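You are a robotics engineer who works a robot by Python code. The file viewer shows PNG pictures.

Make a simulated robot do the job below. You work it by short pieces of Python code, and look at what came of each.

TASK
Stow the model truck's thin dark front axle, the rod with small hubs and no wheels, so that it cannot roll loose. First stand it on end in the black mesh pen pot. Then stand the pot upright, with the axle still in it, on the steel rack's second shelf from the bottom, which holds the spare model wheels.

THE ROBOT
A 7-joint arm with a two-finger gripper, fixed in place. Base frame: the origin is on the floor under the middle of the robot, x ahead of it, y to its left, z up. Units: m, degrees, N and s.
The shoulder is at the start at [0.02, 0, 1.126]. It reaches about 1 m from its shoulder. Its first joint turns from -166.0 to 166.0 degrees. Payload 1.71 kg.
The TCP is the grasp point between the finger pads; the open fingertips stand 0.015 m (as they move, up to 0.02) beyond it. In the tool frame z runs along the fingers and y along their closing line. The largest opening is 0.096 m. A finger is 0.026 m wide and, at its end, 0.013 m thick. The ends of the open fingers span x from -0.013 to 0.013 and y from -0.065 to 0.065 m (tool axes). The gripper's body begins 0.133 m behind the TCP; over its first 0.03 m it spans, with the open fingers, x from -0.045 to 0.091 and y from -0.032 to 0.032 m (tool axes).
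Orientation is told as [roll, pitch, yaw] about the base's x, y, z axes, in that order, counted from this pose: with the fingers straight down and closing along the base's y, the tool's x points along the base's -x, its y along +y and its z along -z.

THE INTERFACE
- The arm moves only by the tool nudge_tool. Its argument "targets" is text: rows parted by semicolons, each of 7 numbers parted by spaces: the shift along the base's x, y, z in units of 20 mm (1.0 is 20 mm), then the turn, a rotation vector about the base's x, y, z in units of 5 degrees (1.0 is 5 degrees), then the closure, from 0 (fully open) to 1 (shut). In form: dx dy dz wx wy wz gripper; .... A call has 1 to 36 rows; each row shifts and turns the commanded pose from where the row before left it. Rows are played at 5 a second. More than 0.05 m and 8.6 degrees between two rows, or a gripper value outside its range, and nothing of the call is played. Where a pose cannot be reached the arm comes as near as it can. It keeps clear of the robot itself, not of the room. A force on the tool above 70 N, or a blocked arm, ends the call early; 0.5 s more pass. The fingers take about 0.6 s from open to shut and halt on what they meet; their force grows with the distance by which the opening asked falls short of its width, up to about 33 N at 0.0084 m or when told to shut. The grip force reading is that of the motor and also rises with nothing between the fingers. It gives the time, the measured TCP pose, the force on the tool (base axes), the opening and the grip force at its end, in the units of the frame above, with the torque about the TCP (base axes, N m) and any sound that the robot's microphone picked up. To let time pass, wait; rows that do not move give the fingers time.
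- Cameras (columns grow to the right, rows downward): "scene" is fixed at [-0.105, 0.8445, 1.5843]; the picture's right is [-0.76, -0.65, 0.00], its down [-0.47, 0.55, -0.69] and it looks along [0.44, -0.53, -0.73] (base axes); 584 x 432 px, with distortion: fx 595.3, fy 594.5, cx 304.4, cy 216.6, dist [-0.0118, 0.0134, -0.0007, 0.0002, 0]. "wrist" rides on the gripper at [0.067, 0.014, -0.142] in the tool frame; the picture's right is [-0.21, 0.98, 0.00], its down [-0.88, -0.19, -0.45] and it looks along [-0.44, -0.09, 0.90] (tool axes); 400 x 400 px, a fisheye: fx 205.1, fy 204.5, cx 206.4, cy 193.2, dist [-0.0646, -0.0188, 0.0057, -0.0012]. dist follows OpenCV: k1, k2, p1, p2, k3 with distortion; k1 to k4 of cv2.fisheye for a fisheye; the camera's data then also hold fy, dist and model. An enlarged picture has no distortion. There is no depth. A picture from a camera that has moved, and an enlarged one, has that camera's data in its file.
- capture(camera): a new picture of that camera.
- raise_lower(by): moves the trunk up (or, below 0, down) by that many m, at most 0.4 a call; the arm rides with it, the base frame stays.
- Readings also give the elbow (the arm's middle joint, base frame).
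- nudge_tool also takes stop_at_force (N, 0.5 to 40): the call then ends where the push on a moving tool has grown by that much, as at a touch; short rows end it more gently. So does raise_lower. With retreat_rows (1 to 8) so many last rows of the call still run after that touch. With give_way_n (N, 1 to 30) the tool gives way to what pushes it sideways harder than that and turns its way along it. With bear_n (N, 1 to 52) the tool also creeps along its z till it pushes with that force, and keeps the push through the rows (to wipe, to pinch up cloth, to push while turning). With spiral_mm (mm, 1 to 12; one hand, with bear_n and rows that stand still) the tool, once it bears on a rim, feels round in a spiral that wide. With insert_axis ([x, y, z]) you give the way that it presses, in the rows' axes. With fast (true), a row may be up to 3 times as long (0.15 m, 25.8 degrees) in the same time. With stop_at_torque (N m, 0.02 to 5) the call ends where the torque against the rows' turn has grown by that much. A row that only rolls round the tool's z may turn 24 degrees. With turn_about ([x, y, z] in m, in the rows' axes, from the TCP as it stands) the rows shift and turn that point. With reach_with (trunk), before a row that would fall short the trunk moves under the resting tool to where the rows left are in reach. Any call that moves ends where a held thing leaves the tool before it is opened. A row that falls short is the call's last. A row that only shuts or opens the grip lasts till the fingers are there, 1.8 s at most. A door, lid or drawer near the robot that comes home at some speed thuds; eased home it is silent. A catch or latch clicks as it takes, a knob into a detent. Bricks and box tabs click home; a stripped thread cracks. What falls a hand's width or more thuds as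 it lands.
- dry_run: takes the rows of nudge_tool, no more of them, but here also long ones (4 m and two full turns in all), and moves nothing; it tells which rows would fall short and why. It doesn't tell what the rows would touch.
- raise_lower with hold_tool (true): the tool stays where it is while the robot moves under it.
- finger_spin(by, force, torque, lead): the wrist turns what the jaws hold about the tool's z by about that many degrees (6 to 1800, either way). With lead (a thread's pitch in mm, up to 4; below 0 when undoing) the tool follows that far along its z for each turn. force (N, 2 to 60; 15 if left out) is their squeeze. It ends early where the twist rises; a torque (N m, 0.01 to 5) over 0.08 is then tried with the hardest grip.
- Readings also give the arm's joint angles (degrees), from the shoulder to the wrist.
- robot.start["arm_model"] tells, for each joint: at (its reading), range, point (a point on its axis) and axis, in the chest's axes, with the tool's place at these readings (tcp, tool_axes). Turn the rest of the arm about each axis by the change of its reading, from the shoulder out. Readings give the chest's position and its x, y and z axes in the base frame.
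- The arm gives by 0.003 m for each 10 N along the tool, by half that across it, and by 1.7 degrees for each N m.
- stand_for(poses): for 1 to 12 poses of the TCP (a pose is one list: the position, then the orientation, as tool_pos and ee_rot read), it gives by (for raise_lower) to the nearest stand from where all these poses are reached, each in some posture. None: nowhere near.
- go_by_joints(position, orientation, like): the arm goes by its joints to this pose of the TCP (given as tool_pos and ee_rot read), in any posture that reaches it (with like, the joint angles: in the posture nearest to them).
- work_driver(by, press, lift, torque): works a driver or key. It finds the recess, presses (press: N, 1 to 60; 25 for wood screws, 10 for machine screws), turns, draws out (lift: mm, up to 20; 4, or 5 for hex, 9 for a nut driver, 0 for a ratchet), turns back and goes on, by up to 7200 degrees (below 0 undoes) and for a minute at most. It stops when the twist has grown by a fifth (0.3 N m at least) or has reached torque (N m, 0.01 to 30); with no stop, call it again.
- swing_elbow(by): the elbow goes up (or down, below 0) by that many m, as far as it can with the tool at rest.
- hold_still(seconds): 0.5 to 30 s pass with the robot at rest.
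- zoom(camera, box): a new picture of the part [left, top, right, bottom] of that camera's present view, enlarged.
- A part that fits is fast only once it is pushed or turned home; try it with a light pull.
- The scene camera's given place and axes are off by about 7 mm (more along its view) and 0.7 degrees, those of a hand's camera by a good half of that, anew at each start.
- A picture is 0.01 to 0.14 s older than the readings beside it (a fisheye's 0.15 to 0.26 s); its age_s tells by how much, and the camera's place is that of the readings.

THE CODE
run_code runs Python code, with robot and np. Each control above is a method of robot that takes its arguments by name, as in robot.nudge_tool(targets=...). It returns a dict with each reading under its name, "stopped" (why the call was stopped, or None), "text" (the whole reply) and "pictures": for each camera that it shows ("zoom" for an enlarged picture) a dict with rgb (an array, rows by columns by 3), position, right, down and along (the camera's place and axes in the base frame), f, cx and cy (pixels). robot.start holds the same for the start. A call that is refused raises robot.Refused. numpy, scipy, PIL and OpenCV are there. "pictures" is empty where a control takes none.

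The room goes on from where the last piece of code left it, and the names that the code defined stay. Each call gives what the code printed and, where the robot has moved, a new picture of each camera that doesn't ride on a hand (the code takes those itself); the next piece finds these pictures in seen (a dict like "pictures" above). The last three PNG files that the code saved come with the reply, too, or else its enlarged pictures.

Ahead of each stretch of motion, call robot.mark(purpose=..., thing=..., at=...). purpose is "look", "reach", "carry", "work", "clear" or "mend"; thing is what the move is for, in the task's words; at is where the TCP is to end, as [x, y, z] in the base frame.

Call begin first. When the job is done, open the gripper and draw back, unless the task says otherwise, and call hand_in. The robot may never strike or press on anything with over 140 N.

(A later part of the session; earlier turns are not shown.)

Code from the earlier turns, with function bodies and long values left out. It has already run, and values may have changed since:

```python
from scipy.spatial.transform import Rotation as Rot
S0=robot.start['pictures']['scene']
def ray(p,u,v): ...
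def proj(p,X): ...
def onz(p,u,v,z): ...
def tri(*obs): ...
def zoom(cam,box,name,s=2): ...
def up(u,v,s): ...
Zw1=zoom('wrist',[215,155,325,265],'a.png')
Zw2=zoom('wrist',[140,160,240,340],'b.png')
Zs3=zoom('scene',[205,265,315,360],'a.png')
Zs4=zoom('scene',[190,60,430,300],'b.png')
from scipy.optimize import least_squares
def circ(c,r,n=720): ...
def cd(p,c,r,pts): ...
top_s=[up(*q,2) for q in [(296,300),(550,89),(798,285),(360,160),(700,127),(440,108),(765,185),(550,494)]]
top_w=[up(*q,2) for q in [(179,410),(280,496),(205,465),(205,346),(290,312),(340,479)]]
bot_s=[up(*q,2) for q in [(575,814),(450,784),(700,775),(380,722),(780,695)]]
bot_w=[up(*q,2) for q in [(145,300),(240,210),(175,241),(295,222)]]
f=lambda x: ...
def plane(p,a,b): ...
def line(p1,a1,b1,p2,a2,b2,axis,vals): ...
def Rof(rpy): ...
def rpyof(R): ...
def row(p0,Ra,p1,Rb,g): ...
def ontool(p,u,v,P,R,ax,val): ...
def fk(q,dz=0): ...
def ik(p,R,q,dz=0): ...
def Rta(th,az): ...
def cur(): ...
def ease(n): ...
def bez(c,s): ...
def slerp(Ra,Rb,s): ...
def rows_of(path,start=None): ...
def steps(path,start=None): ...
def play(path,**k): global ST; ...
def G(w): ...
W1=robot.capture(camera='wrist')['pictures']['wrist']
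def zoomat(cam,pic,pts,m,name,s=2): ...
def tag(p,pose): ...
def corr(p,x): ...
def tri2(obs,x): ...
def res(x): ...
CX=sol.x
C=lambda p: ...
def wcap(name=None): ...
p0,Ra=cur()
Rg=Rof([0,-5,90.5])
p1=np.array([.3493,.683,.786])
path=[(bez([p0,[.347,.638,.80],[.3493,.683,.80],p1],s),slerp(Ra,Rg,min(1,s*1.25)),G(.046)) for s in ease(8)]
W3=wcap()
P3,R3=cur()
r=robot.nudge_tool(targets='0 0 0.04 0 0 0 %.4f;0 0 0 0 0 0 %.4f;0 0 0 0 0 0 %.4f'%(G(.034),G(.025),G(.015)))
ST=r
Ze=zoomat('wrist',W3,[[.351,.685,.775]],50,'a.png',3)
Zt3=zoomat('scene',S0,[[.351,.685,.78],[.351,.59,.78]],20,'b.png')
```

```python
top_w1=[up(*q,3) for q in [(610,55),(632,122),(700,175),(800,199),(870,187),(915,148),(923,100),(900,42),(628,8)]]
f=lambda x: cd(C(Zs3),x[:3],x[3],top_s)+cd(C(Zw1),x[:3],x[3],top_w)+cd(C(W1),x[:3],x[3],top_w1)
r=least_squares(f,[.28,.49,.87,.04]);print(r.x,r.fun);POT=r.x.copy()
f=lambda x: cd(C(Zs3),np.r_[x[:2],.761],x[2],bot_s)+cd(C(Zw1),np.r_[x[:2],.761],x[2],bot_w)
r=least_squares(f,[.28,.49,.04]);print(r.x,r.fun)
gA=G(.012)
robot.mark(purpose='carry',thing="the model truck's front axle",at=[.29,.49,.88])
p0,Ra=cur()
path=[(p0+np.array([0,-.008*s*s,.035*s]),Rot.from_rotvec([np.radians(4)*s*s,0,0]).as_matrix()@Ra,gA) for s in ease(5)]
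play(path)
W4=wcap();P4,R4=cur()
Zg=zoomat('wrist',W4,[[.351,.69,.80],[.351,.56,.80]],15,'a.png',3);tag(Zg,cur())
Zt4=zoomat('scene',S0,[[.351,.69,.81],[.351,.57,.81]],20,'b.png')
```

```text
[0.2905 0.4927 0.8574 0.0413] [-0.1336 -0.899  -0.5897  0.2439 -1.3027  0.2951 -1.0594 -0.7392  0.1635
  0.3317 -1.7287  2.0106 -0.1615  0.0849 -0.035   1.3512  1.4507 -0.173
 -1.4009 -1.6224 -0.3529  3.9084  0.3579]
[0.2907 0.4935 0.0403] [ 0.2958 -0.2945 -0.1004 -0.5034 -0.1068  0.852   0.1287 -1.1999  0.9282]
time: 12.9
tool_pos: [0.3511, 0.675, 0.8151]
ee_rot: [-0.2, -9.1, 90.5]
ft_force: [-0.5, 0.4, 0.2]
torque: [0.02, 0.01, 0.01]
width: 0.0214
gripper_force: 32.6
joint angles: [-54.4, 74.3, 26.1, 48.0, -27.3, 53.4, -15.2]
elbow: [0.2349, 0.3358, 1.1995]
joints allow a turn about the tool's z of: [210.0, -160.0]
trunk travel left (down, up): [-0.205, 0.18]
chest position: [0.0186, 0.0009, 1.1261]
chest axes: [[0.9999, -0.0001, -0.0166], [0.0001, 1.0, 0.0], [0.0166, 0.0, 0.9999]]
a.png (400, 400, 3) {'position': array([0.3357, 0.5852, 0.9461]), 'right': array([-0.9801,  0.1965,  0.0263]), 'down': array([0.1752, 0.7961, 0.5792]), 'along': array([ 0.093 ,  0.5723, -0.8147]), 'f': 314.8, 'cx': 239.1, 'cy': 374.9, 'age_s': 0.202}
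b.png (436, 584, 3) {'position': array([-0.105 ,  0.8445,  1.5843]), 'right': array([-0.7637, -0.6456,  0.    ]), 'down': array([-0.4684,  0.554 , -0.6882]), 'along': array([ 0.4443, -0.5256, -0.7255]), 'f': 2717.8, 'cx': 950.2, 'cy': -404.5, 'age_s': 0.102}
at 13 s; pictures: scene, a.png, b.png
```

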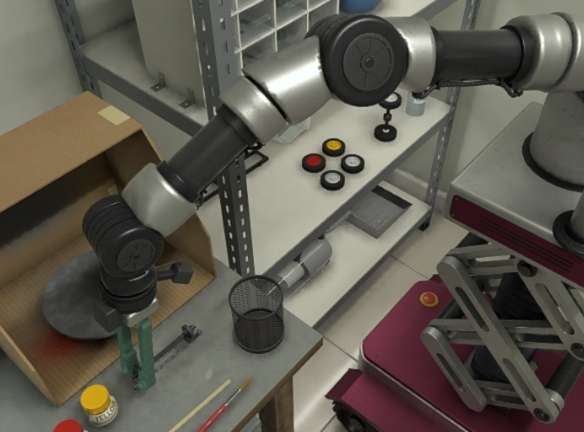

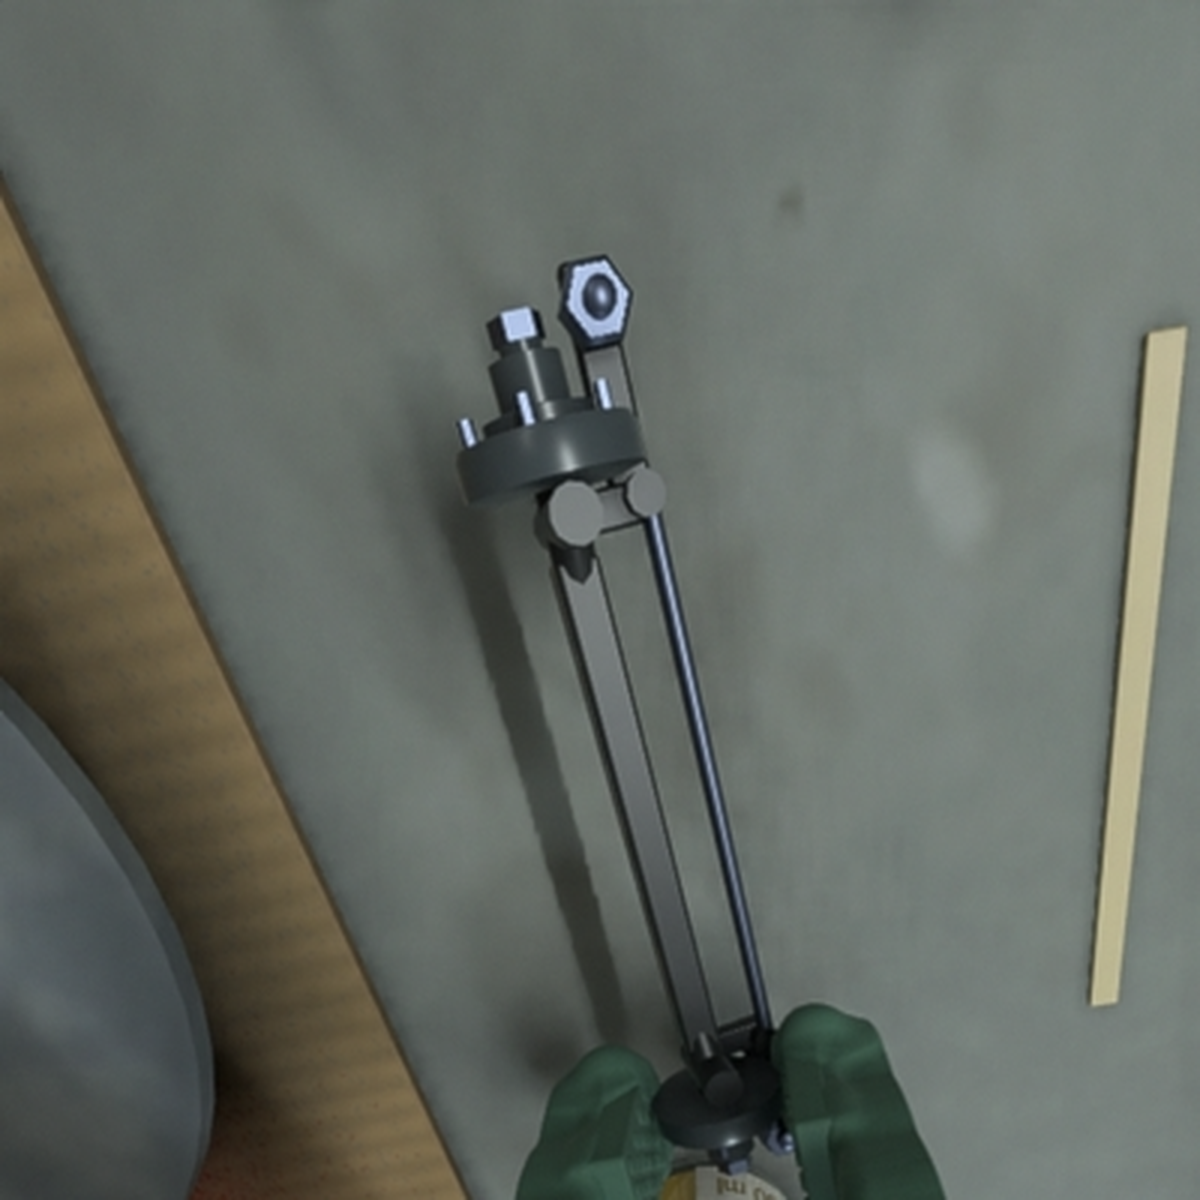

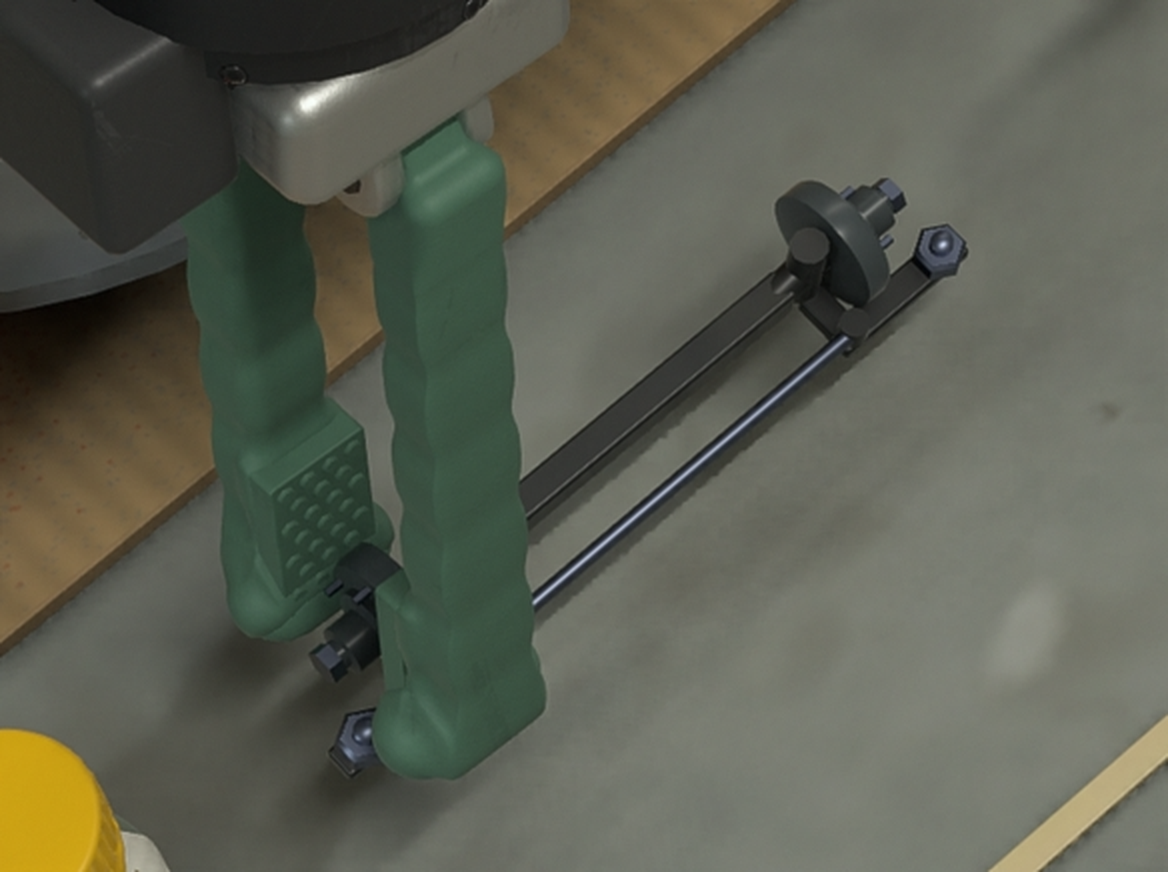

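```python
AX={}
for n,a,b in [('nutR',(598,296),(940,241)),('kingR',(575,513),(808,245)),('jR',(646,491),(853,322)),('nutL',(781,1140),(362,729)),('spR',(513,314),(896,189)),('spL',(735,1166),(324,663))]:
    X,e=tri2([(Zg,*up(*a,3)),(Zt4,*up(*b,2))],CX);AX[n]=R4.T@(X-P4);print(n,X,AX[n],np.abs(e).max())
print('shelf3 front top edge',line(C(Zs4),up(337,249,2),up(715,0,2),C(Zw2),up(458,570,2),up(0,624,2),1,[.25,0,-.3]))
print('shelf3 front bot edge',line(C(Zs4),up(343,317,2),up(803,0,2),C(Zw2),up(461,514,2),up(0,574,2),1,[.25,0,-.3]))
print('post inner edge',line(C(Zs4),up(312,0,2),up(384,779,2),C(Zw2),up(453,790,2),up(474,70,2),2,[.1,.6,1.1]))
print('post corner edge',line(C(Zs4),up(242,0,2),up(336,785,2),C(Zw2),up(526,790,2),up(495,70,2),2,[.1,.6,1.1]))
for z in (.52,.53,.54,.55):
    print(z,onz(C(Zs4),*up(412,779,2),z),onz(C(Zs4),*up(968,298,2),z),onz(C(Zw2),*up(469,219,2),z),onz(C(Zw2),*up(0,301,2),z))
def sim(path,q=None,show=3,dz=0):
    q=np.array(ST['joint angles'] if q is None else q,float);out=[]
    for i,(p,R,g) in enumerate(path):
        q=ik(np.array(p),R,q,dz);pts=fk(q,dz)[2];out.append((q,pts))
        if show and (i%show==0 or i==len(path)-1): print(i,np.round(p,3),q.round(0),'elbow',pts[3].round(3),'wrist',pts[5].round(3))
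    return out
for az in (75,55,35):
    p0,Ra=cur();Rb=Rta(88,az);p1=np.array([.2906,.493,1.0])
    path=[(bez([p0,[.345,.64,.96],[.30,.53,1.02],p1],s),slerp(Ra,Rb,s),gA) for s in ease(20)]+[(p1-[0,0,.12*s],Rb,gA) for s in ease(6)]
    print(az,steps(path),robot.dry_run(targets=rows_of(path))['text']);sim(path,show=4)
```

```text
nutR [0.3449 0.5669 0.7939] [0.11   0.0072 0.0038] 0.6563454514536012
kingR [0.3523 0.5873 0.8088] [ 0.0876 -0.0005 -0.0076] 0.4904471172416684
jR [0.344  0.5871 0.7937] [0.0901 0.0078 0.0072] 0.6740143434651602
nutL [0.3434 0.6905 0.8021] [-0.0133  0.0076  0.0152] 0.35512706225658563
spR [0.3547 0.5672 0.8   ] [ 0.1089 -0.0027 -0.0022] 0.5111497292714483
spL [0.3522 0.6887 0.8099] [-0.0127 -0.0012  0.0073] 0.23066585521371574
  angle 14.984936770749618
shelf3 front top edge [array([0.5045, 0.25  , 0.9477]), array([0.5058, 0.    , 0.9445]), array([ 0.5073, -0.3   ,  0.9408])]
  angle 13.44452906248727
shelf3 front bot edge [array([0.5022, 0.25  , 0.909 ]), array([0.5041, 0.    , 0.9062]), array([ 0.5064, -0.3   ,  0.9029])]
  angle 27.960663732190554
post inner edge [array([0.5041, 0.301 , 0.1   ]), array([0.5029, 0.3012, 0.6   ]), array([0.5018, 0.3014, 1.1   ])]
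  angle 30.491441579757133
post corner edge [array([0.5   , 0.3422, 0.1   ]), array([0.4996, 0.3419, 0.6   ]), array([0.4993, 0.3417, 1.1   ])]
0.52 [0.5052 0.2761 0.52  ] [ 0.503  -0.3448  0.52  ] [0.5056 0.2997 0.52  ] [ 0.5037 -0.3472  0.52  ]
0.53 [0.4994 0.2815 0.53  ] [ 0.4973 -0.3336  0.53  ] [0.4989 0.3014 0.53  ] [ 0.497  -0.3365  0.53  ]
0.54 [0.4937 0.2868 0.54  ] [ 0.4916 -0.3225  0.54  ] [0.4922 0.303  0.54  ] [ 0.4904 -0.3259  0.54  ]
0.55 [0.488  0.2921 0.55  ] [ 0.4859 -0.3113  0.55  ] [0.4856 0.3047 0.55  ] [ 0.4837 -0.3152  0.55  ]
75 (np.float64(0.028887999999999997), np.float64(5.989866296504456)) every row is in reach
0 [0.351 0.674 0.818] [-53.  76.  27.  45. -27.  55. -18.] elbow [0.245 0.331 1.19 ] wrist [0.35  0.631 1.072]
4 [0.346 0.654 0.877] [-46.  61.  28.  73. -27.  32. -12.] elbow [0.264 0.278 1.291] wrist [0.336 0.56  1.116]
8 [0.328 0.601 0.954] [-39.  44.  25. 105. -27.  -6.  -6.] elbow [0.246 0.205 1.392] wrist [0.3   0.429 1.143]
12 [0.305 0.538 0.998] [-35.  40.  22. 130. -24. -48. -10.] elbow [0.245 0.174 1.414] wrist [0.257 0.309 1.103]
16 [0.293 0.501 1.003] [-32.  50.  21. 138. -27. -81. -18.] elbow [0.294 0.186 1.36 ] wrist [0.23  0.253 1.033]
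20 [0.291 0.493 0.991] [-31.  56.  20. 138. -30. -90. -20.] elbow [0.314 0.196 1.324] wrist [0.224 0.245 1.   ]
24 [0.291 0.493 0.889] [-33.  72.  16. 129. -34. -96. -24.] elbow [0.343 0.227 1.216] wrist [0.224 0.245 0.898]
25 [0.291 0.493 0.88 ] [-34.  73.  16. 128. -35. -96. -24.] elbow [0.344 0.229 1.206] wrist [0.224 0.245 0.889]
55 (np.float64(0.028887999999999997), np.float64(6.372275947414707)) every row is in reach
0 [0.351 0.674 0.818] [-53.  76.  27.  45. -27.  54. -18.] elbow [0.245 0.331 1.191] wrist [0.349 0.631 1.072]
4 [0.346 0.654 0.877] [-49.  60.  24.  74. -28.  30.  -6.] elbow [0.25  0.285 1.298] wrist [0.324 0.562 1.116]
8 [0.328 0.601 0.954] [-60.  40.   1. 108. -25. -12.   9.] elbow [0.163 0.253 1.409] wrist [0.264 0.438 1.142]
12 [0.305 0.538 0.998] [-72.  37. -12. 132.  -3. -55.   3.] elbow [0.112 0.26  1.423] wrist [0.195 0.331 1.102]
16 [0.293 0.501 1.003] [-74.  48.  -9. 140.  10. -90.   7.] elbow [0.117 0.309 1.37 ] wrist [0.152 0.287 1.033]
20 [0.291 0.493 0.991] [-73.  53.  -8. 140.  14. -99.   9.] elbow [0.123 0.331 1.336] wrist [0.143 0.283 1.   ]
24 [0.291 0.493 0.889] [ -73.   70.   -6.  131.   16. -107.   11.] elbow [0.142 0.374 1.225] wrist [0.143 0.283 0.898]
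25 [0.291 0.493 0.88 ] [ -72.   72.   -6.  130.   16. -107.   11.] elbow [0.143 0.376 1.216] wrist [0.143 0.283 0.889]
35 (np.float64(0.028887999999999997), np.float64(7.003235912776321)) every row is in reach
0 [0.351 0.674 0.818] [-53.  76.  27.  45. -27.  54. -17.] elbow [0.245 0.331 1.191] wrist [0.349 0.631 1.072]
4 [0.346 0.654 0.877] [-51.  59.  21.  75. -29.  29.  -1.] elbow [0.236 0.293 1.304] wrist [0.312 0.566 1.116]
8 [0.328 0.601 0.954] [-81.  42. -21. 108. -23. -12.  23.] elbow [0.082 0.292 1.4  ] wrist [0.23  0.454 1.141]
12 [0.305 0.538 0.998] [-107.   48.  -44.  130.   13.  -45.   22.] elbow [-0.048  0.313  1.375] wrist [0.142 0.368 1.099]
16 [0.293 0.501 1.003] [-115.   59.  -43.  134.   41.  -61.   28.] elbow [-0.109  0.339  1.307] wrist [0.09  0.345 1.032]
20 [0.291 0.493 0.991] [-116.   65.  -41.  133.   49.  -64.   30.] elbow [-0.121  0.35   1.273] wrist [0.08  0.346 1.   ]
24 [0.291 0.493 0.889] [-113.   79.  -34.  124.   57.  -67.   33.] elbow [-0.116  0.379  1.173] wrist [0.08  0.346 0.898]
25 [0.291 0.493 0.88 ] [-113.   80.  -34.  123.   57.  -67.   34.] elbow [-0.116  0.38   1.164] wrist [0.08  0.346 0.889]
at 13 s; pictures: scene
```

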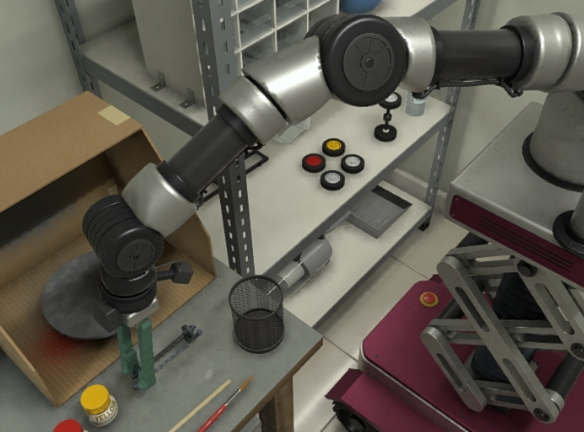

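```python
PC=np.array([.2906,.493]);ZT=.760;ZR=.858
AZ=85;h=np.array([np.cos(np.radians(AZ)),np.sin(np.radians(AZ)),0])
Rb=Rta(84,AZ);p1=np.r_[PC,.992]+.008*h
p0,Ra=cur()
path=[(bez([p0,[.345,.655,.94],[.30,.55,1.02],p1],s),slerp(Ra,Rb,s),gA) for s in ease(22)]
def dpot(X):
    dr=np.hypot(*(X[:2]-PC))-.042;dz=X[2]-ZR
    return max(dr,dz) if min(dr,dz)<0 else np.hypot(dr,dz)
tp=dict(foot=[.117,.005,.012],foot2=[.11,0,-.012],cam=[.091,.014,-.133],cam2=[.091,.014,-.17])
cl={k:(min(dpot(p+R@v) for p,R,g in path),min((p+R@v)[2]-ZT for p,R,g in path)) for k,v in tp.items()};print(cl)
t=robot.dry_run(targets=rows_of(path+[(p1-[0,0,.117],Rb,gA)]))['text'];print(steps(path),t)
if min(min(v) for v in cl.values())>.012 and t.startswith('every'):
    play(path)
    W5=wcap('w.png');P5,R5=cur()
    Zh=zoomat('wrist',W5,[[.24,.49,.858],[.34,.49,.858],[.29,.45,.83],[.29,.49,.93]],15,'a.png',3);tag(Zh,cur())
    Zt5=zoomat('scene',S0,[[.29,.49,.76],[.29,.49,.99]],25,'b.png')
```

```text
{'foot': (np.float64(0.008966197237820417), np.float64(0.02608366291941311)), 'foot2': (np.float64(0.02155370208331028), np.float64(0.05093123610497696)), 'cam': (np.float64(0.08625283783103313), np.float64(0.155400793136085)), 'cam2': (np.float64(0.11776750707334335), np.float64(0.15926834627698816))}
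(np.float64(0.02124615146326506), np.float64(5.1038762965024915)) every row is in reach
at 13 s; pictures: scene
```

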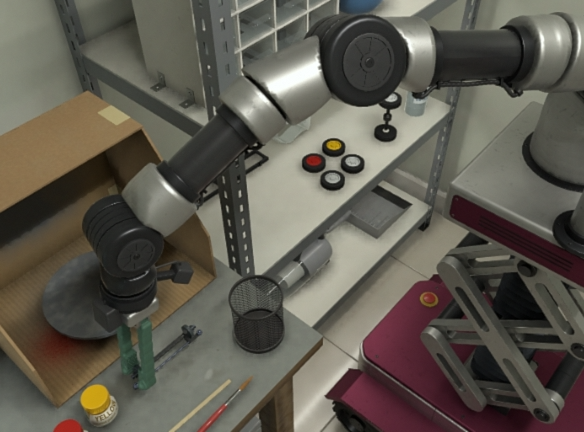

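```python
path=[(bez([p0,[.348,.665,.97],[.30,.55,1.045],p1],s),slerp(Ra,Rb,s),gA) for s in ease(22)]
cl={k:(min(dpot(p+R@v) for p,R,g in path),min((p+R@v)[2]-ZT for p,R,g in path)) for k,v in tp.items()};print(cl)
print([round(float(dpot(p+R@tp['foot'])),3) for p,R,g in path])
t=robot.dry_run(targets=rows_of(path+[(p1-[0,0,.117],Rb,gA)]))['text'];print(steps(path),t)
if min(min(v) for v in cl.values())>.012 and t.startswith('every'):
    play(path)
    W5=wcap('w.png');P5,R5=cur()
    Zh=zoomat('wrist',W5,[[.24,.49,.858],[.34,.49,.858],[.29,.45,.83],[.29,.49,.93]],15,'a.png',3);tag(Zh,cur())
    Zt5=zoomat('scene',S0,[[.29,.49,.76],[.29,.49,.99]],25,'b.png')
```

```text
{'foot': (np.float64(0.01638659668270026), np.float64(0.026620819568322074)), 'foot2': (np.float64(0.02585693306870185), np.float64(0.05146839275388593)), 'cam': (np.float64(0.08680865562225153), np.float64(0.155400793136085)), 'cam2': (np.float64(0.11833252302137302), np.float64(0.15926834627698816))}
[0.047, 0.046, 0.046, 0.045, 0.042, 0.039, 0.034, 0.028, 0.025, 0.026, 0.031, 0.036, 0.039, 0.04, 0.039, 0.036, 0.033, 0.028, 0.024, 0.02, 0.017, 0.016]
(np.float64(0.02257492857131557), np.float64(5.1038762965024915)) every row is in reach
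time: 18.4
tool_pos: [0.2904, 0.5003, 0.9943]
ee_rot: [-1.0, -84.2, 86.2]
ft_force: [-0.5, -0.4, -0.7]
torque: [0.04, -0.04, 0.0]
width: 0.0214
gripper_force: 32.9
joint angles: [-13.6, 57.7, 37.6, 136.3, -39.9, -67.6, -29.2]
elbow: [0.3603, 0.1078, 1.3148]
joints allow a turn about the tool's z of: [300.0, -210.0]
trunk travel left (down, up): [-0.205, 0.18]
chest position: [0.0187, 0.001, 1.1261]
chest axes: [[0.9999, 0.0, -0.0167], [0.0, 1.0, -0.0001], [0.0167, 0.0001, 0.9999]]
a.png (400, 400, 3) {'position': array([0.2661, 0.3532, 0.9428]), 'right': array([-0.9735,  0.1031,  0.204 ]), 'down': array([ 0.1531, -0.3685,  0.9169]), 'along': array([0.1697, 0.9239, 0.343 ]), 'f': 156.8, 'cx': 336.1, 'cy': 336.1, 'age_s': 0.187}
b.png (436, 584, 3) {'position': array([-0.105 ,  0.8445,  1.5843]), 'right': array([-0.7637, -0.6456,  0.    ]), 'down': array([-0.4684,  0.554 , -0.6882]), 'along': array([ 0.4443, -0.5256, -0.7255]), 'f': 1799.2, 'cx': 444.4, 'cy': 13.9, 'age_s': 0.086}
at 18 s; pictures: scene, w.png, a.png, b.png
```

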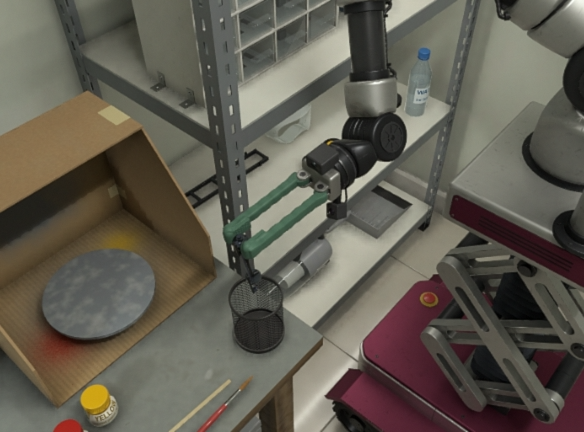

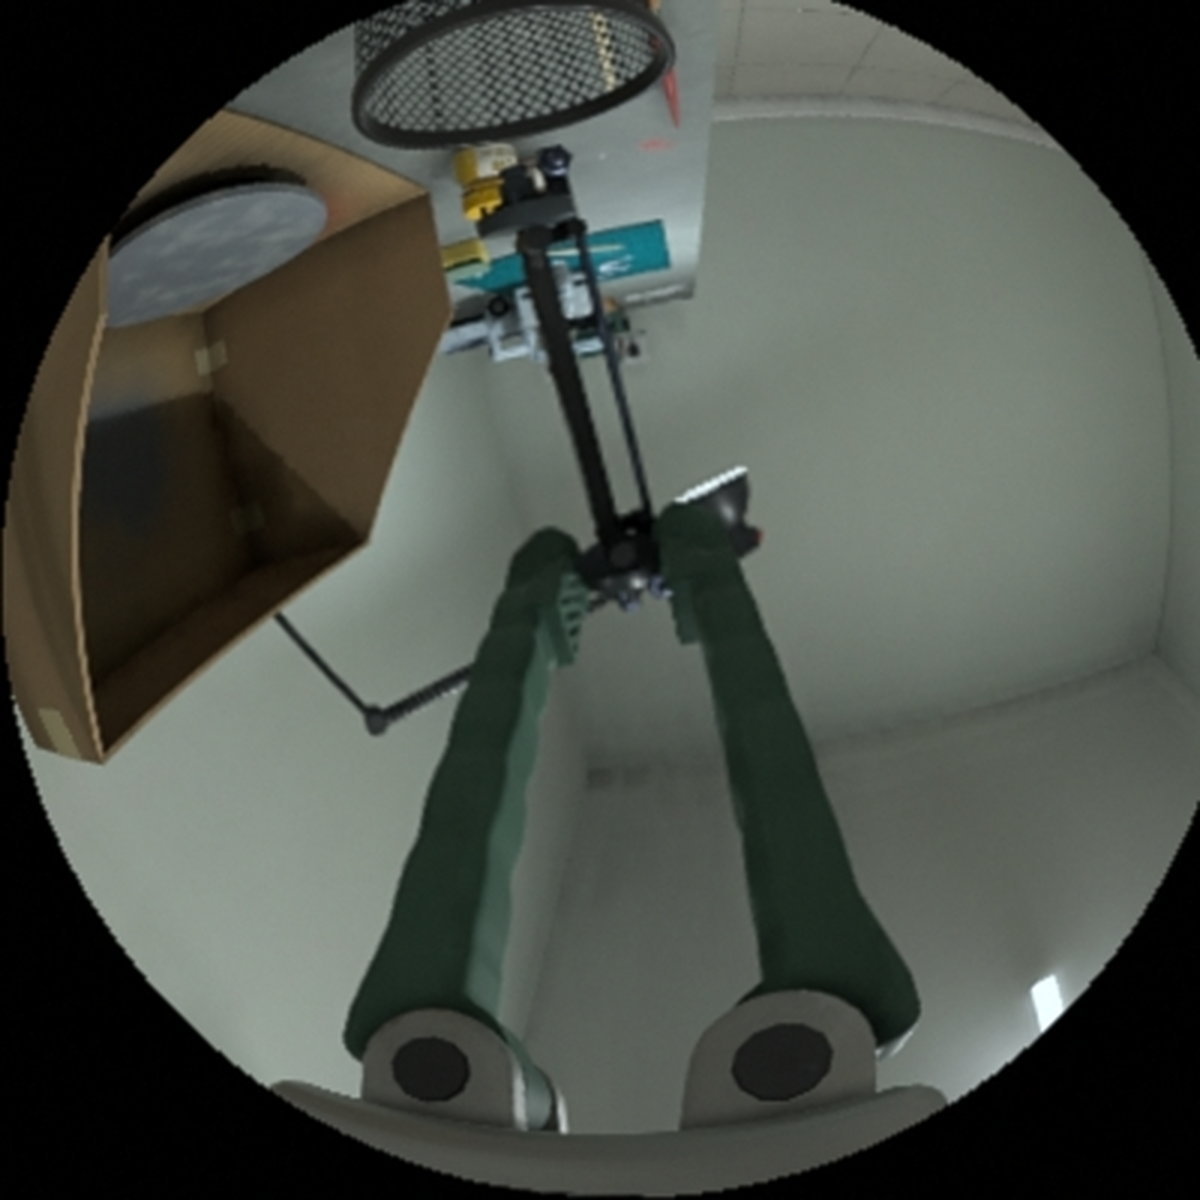

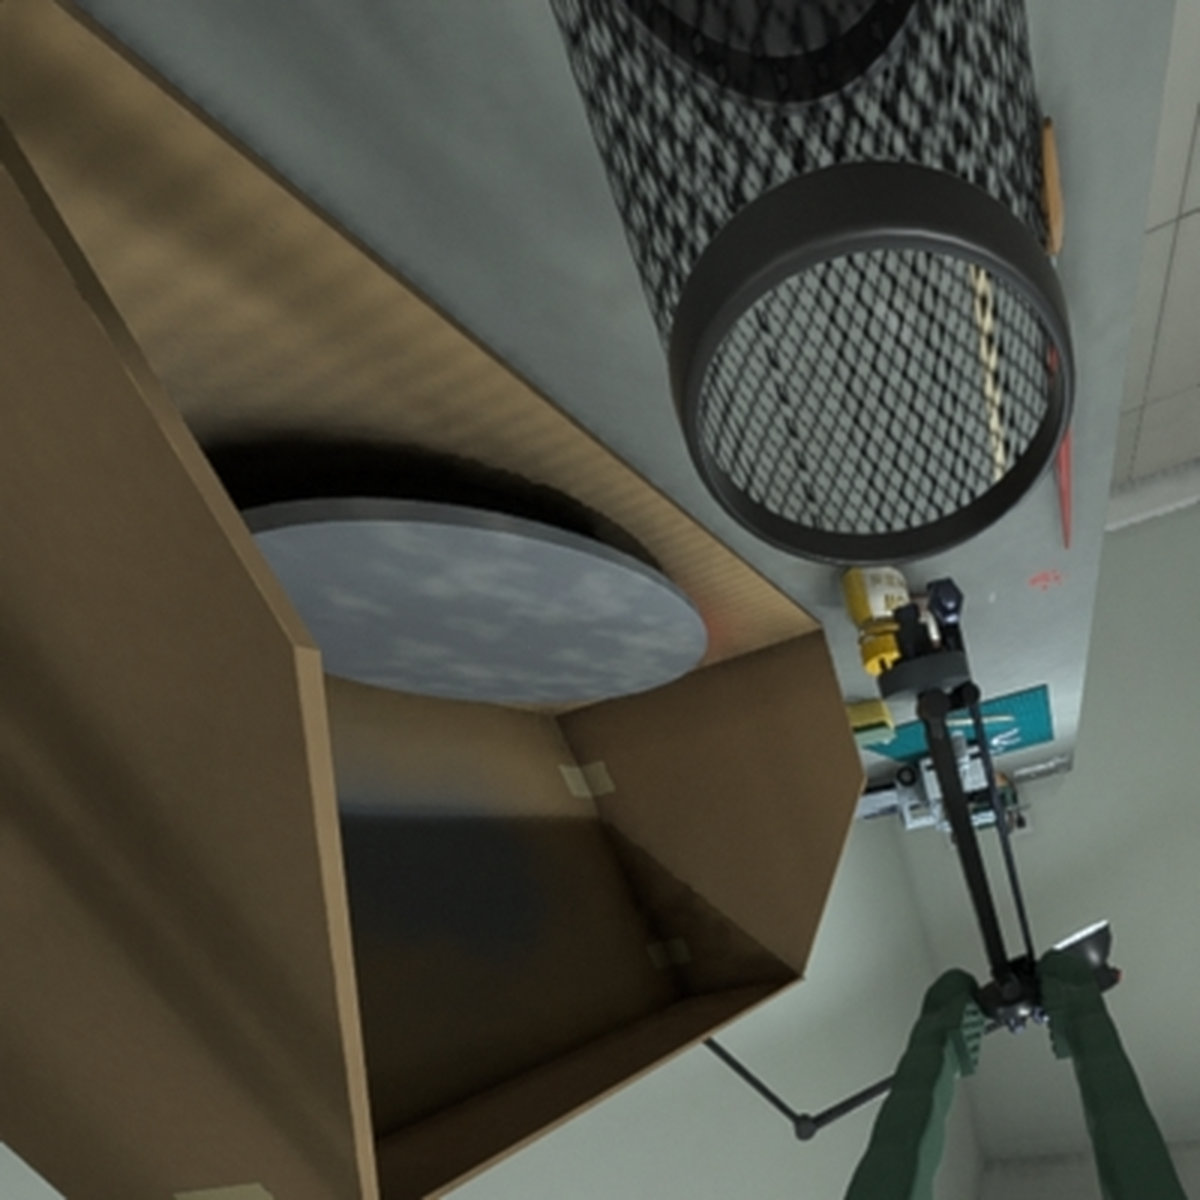

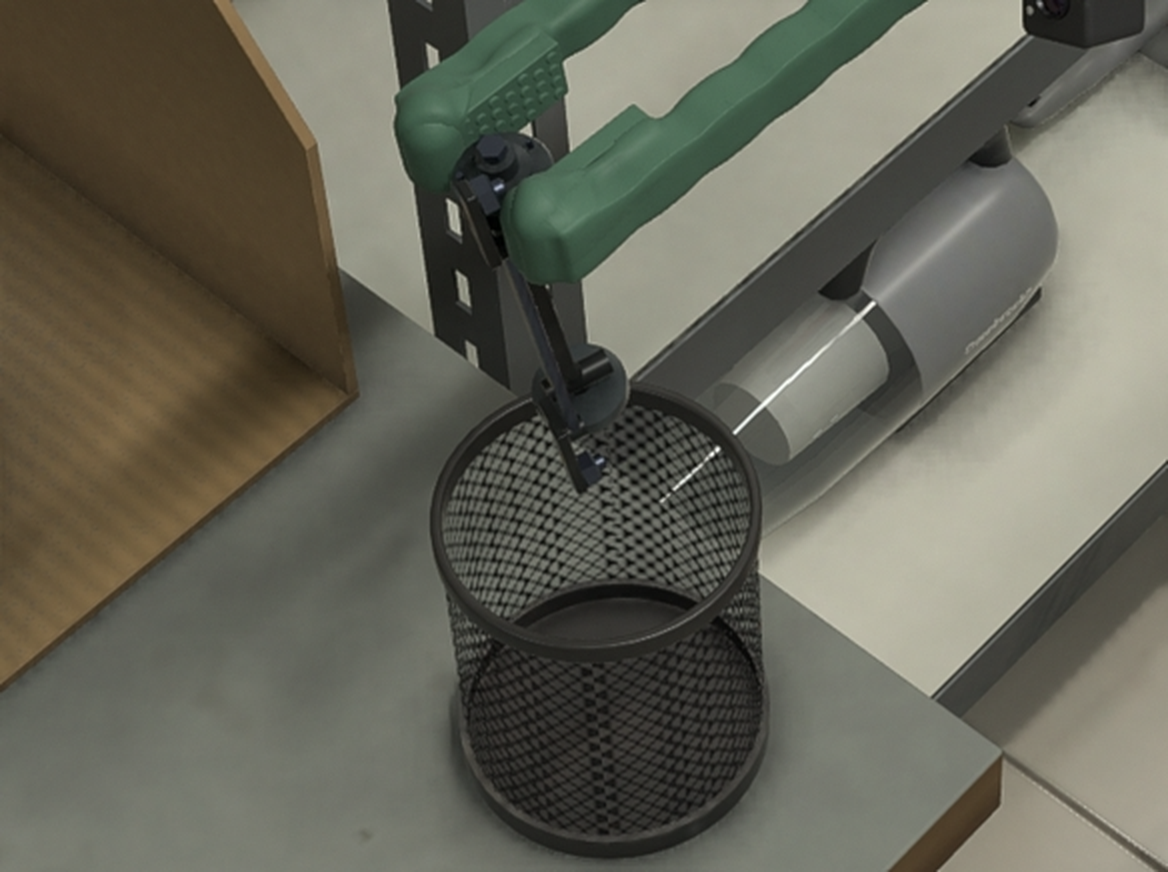

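```python
X,e=tri2([(Zh,*up(946,602,3)),(Zt5,*up(600,463,2))],CX);print('foot nut',X,R5.T@(X-P5))
top_w5=[up(*q,3) for q in [(683,420),(740,528),(870,564),(1000,519),(1075,380),(1030,270),(900,224),(760,280)]]
f=lambda x: cd(C(Zs3),x[:3],x[3],top_s)+cd(C(Zh),x[:3],x[3],top_w5)
r=least_squares(f,[.28,.49,.87,.04]);print(r.x,r.fun)
p0,Ra=cur();p1=np.r_[PC,.890]+.009*h
path=[(p0+(p1-p0)*s,slerp(Ra,Rb,s),gA) for s in ease(9)]
sim(path,show=8)
if np.hypot(*(X[:2]-PC))<.015:
    play(path)
    if not ST['stopped']:
        r=robot.nudge_tool(targets=';'.join(['0 0 -0.125 0 0 0 %.4f'%gA]*7),stop_at_force=2.0);ST=r;print(r['text'])
    W6=wcap('w.png');P6,R6=cur()
    Zt6=zoomat('scene',S0,[[.29,.49,.76],[.29,.49,.90]],32,'b.png')
```

```text
foot nut [0.2867 0.4958 0.8859] [0.1084 0.0035 0.0061]
[0.2913 0.4937 0.8586 0.0409] [-1.1087 -1.172   1.2344 -0.8688 -0.5426 -0.5385  0.2724  0.3832  1.3369
  2.3158  0.3213 -0.3537 -0.6615  0.0128 -0.0462 -0.5849]
0 [0.29  0.5   0.991] [-12.  59.  37. 134. -43. -66. -27.] elbow [0.367 0.101 1.308] wrist [0.269 0.246 1.017]
8 [0.291 0.502 0.89 ] [-15.  74.  31. 126. -48. -70. -32.] elbow [0.396 0.125 1.207] wrist [0.269 0.247 0.917]
time: 20.6
tool_pos: [0.291, 0.5029, 0.8895]
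ee_rot: [-0.5, -84.2, 85.1]
ft_force: [1.1, 0.3, -1.4]
torque: [-0.03, 0.01, 0.0]
width: 0.0214
gripper_force: 31.8
joint angles: [-16.8, 73.9, 31.4, 128.1, -45.7, -72.3, -35.0]
elbow: [0.3921, 0.1342, 1.2067]
joints allow a turn about the tool's z of: [280.0, -210.0]
trunk travel left (down, up): [-0.205, 0.18]
chest position: [0.0187, 0.0011, 1.1261]
chest axes: [[0.9999, 0.0, -0.0167], [0.0, 1.0, -0.0001], [0.0167, 0.0001, 0.9999]]
time: 22.1
tool_pos: [0.2908, 0.5018, 0.8808]
ee_rot: [-0.4, -84.2, 84.9]
ft_force: [-0.5, 0.0, 1.0]
torque: [-0.05, 0.04, 0.0]
width: 0.0214
gripper_force: 32.2
joint angles: [-16.9, 75.1, 30.9, 127.3, -46.3, -72.5, -35.1]
elbow: [0.3948, 0.1329, 1.1965]
joints allow a turn about the tool's z of: [270.0, -210.0]
trunk travel left (down, up): [-0.205, 0.18]
chest position: [0.0186, 0.001, 1.1261]
chest axes: [[0.9999, 0.0, -0.0166], [0.0, 1.0, 0.0], [0.0166, 0.0, 0.9999]]
stopped in row 5: the force on the tool changed by as much as was asked; the commanded pose now lies on the row's line, as far along as the tool got
b.png (436, 584, 3) {'position': array([-0.105 ,  0.8445,  1.5843]), 'right': array([-0.7637, -0.6456,  0.    ]), 'down': array([-0.4684,  0.554 , -0.6882]), 'along': array([ 0.4443, -0.5256, -0.7255]), 'f': 2213.4, 'cx': 472.1, 'cy': -109.7, 'age_s': 0.067}
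at 22 s; pictures: scene, w.png, b.png
```

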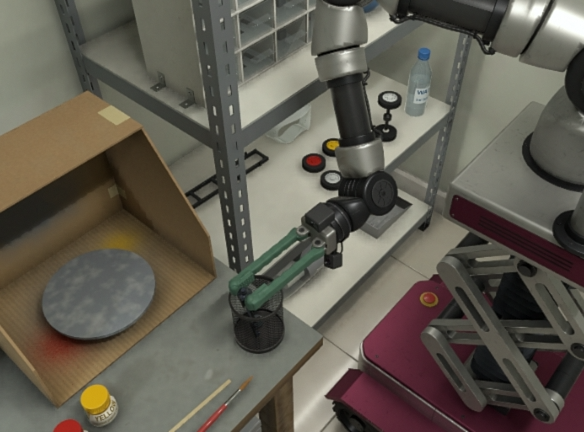

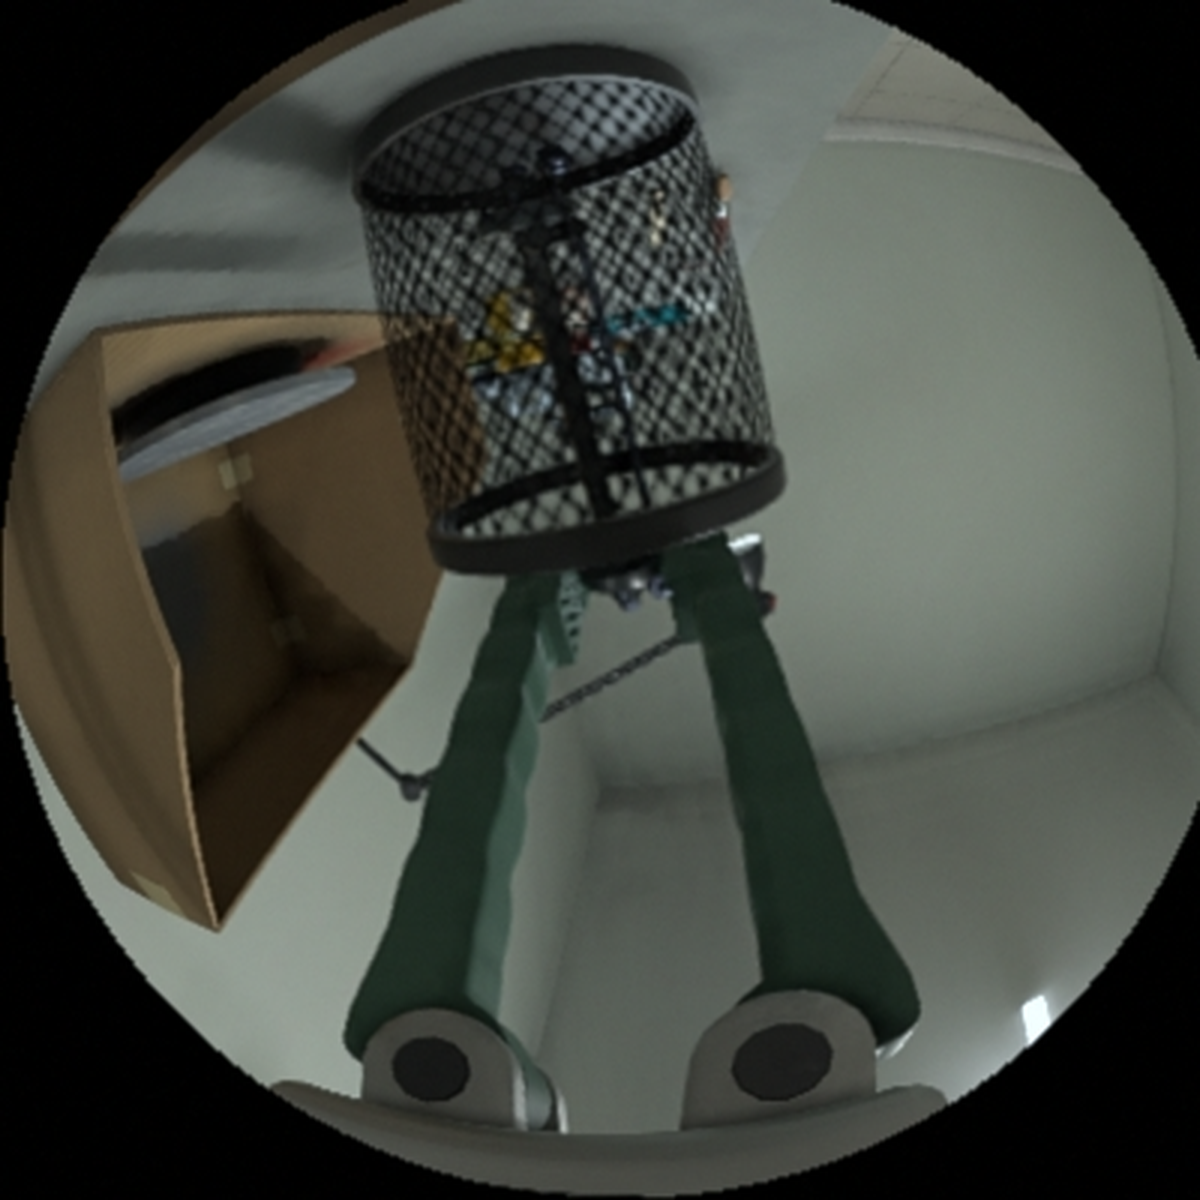

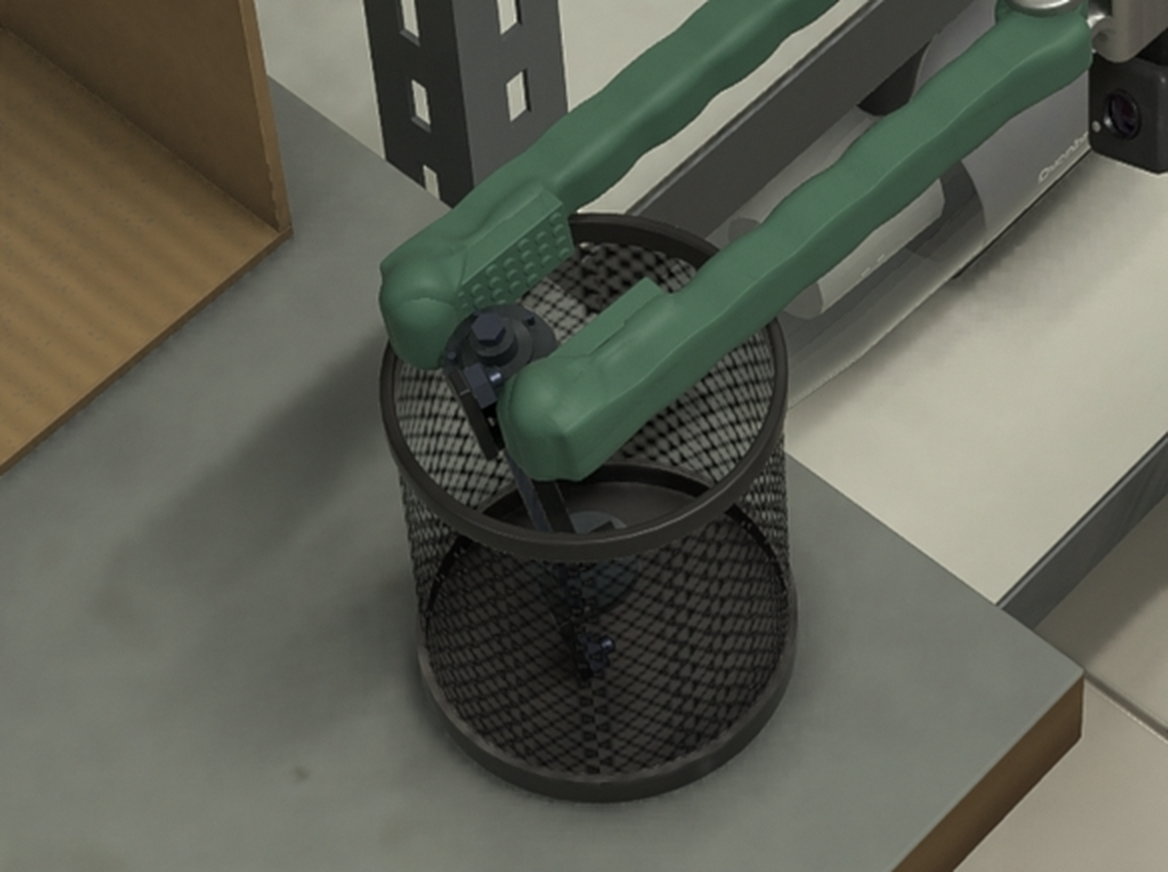

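```python
robot.mark(purpose='clear',thing="the model truck's front axle",at=[float(v) for v in P6])
r=robot.nudge_tool(targets=';'.join('0 0 0 0 0 0 %.4f'%G(w) for w in (.030,.096)));ST=r;print(r['text'])
W7=wcap();P7,R7=cur()
Zi=zoom('wrist',[125,90,290,230],'a.png',3);tag(Zi,cur())
Zt7=zoomat('scene',S0,[[.29,.49,.76],[.29,.49,.90]],32,'b.png')
```

```text
time: 23.3
tool_pos: [0.2898, 0.5015, 0.8807]
ee_rot: [0.8, -84.0, 83.9]
ft_force: [-0.3, -0.1, -0.4]
mean force: [0.02, 0.1, 0.17]
torque: [-0.01, 0.01, 0.04]
width: 0.0959
gripper_force: 0.1
joint angles: [-16.9, 75.0, 30.9, 127.5, -46.1, -72.3, -35.1]
elbow: [0.3953, 0.1331, 1.2002]
joints allow a turn about the tool's z of: [270.0, -210.0]
trunk travel left (down, up): [-0.205, 0.18]
chest position: [0.0186, 0.001, 1.1261]
chest axes: [[0.9999, 0.0, -0.0166], [0.0, 1.0, -0.0001], [0.0166, 0.0001, 0.9999]]
a.png (400, 400, 3) {'position': array([0.2619, 0.3567, 0.83  ]), 'right': array([-0.9721,  0.1146,  0.2049]), 'down': array([ 0.1505, -0.3655,  0.9186]), 'along': array([0.1802, 0.9237, 0.338 ]), 'f': 408.0, 'cx': 196.7, 'cy': 285.7, 'age_s': 0.201}
b.png (436, 584, 3) {'position': array([-0.105 ,  0.8445,  1.5843]), 'right': array([-0.7637, -0.6456,  0.    ]), 'down': array([-0.4684,  0.554 , -0.6882]), 'along': array([ 0.4443, -0.5256, -0.7255]), 'f': 2213.4, 'cx': 472.1, 'cy': -109.7, 'age_s': 0.101}
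at 23 s; pictures: scene, a.png, b.png
```

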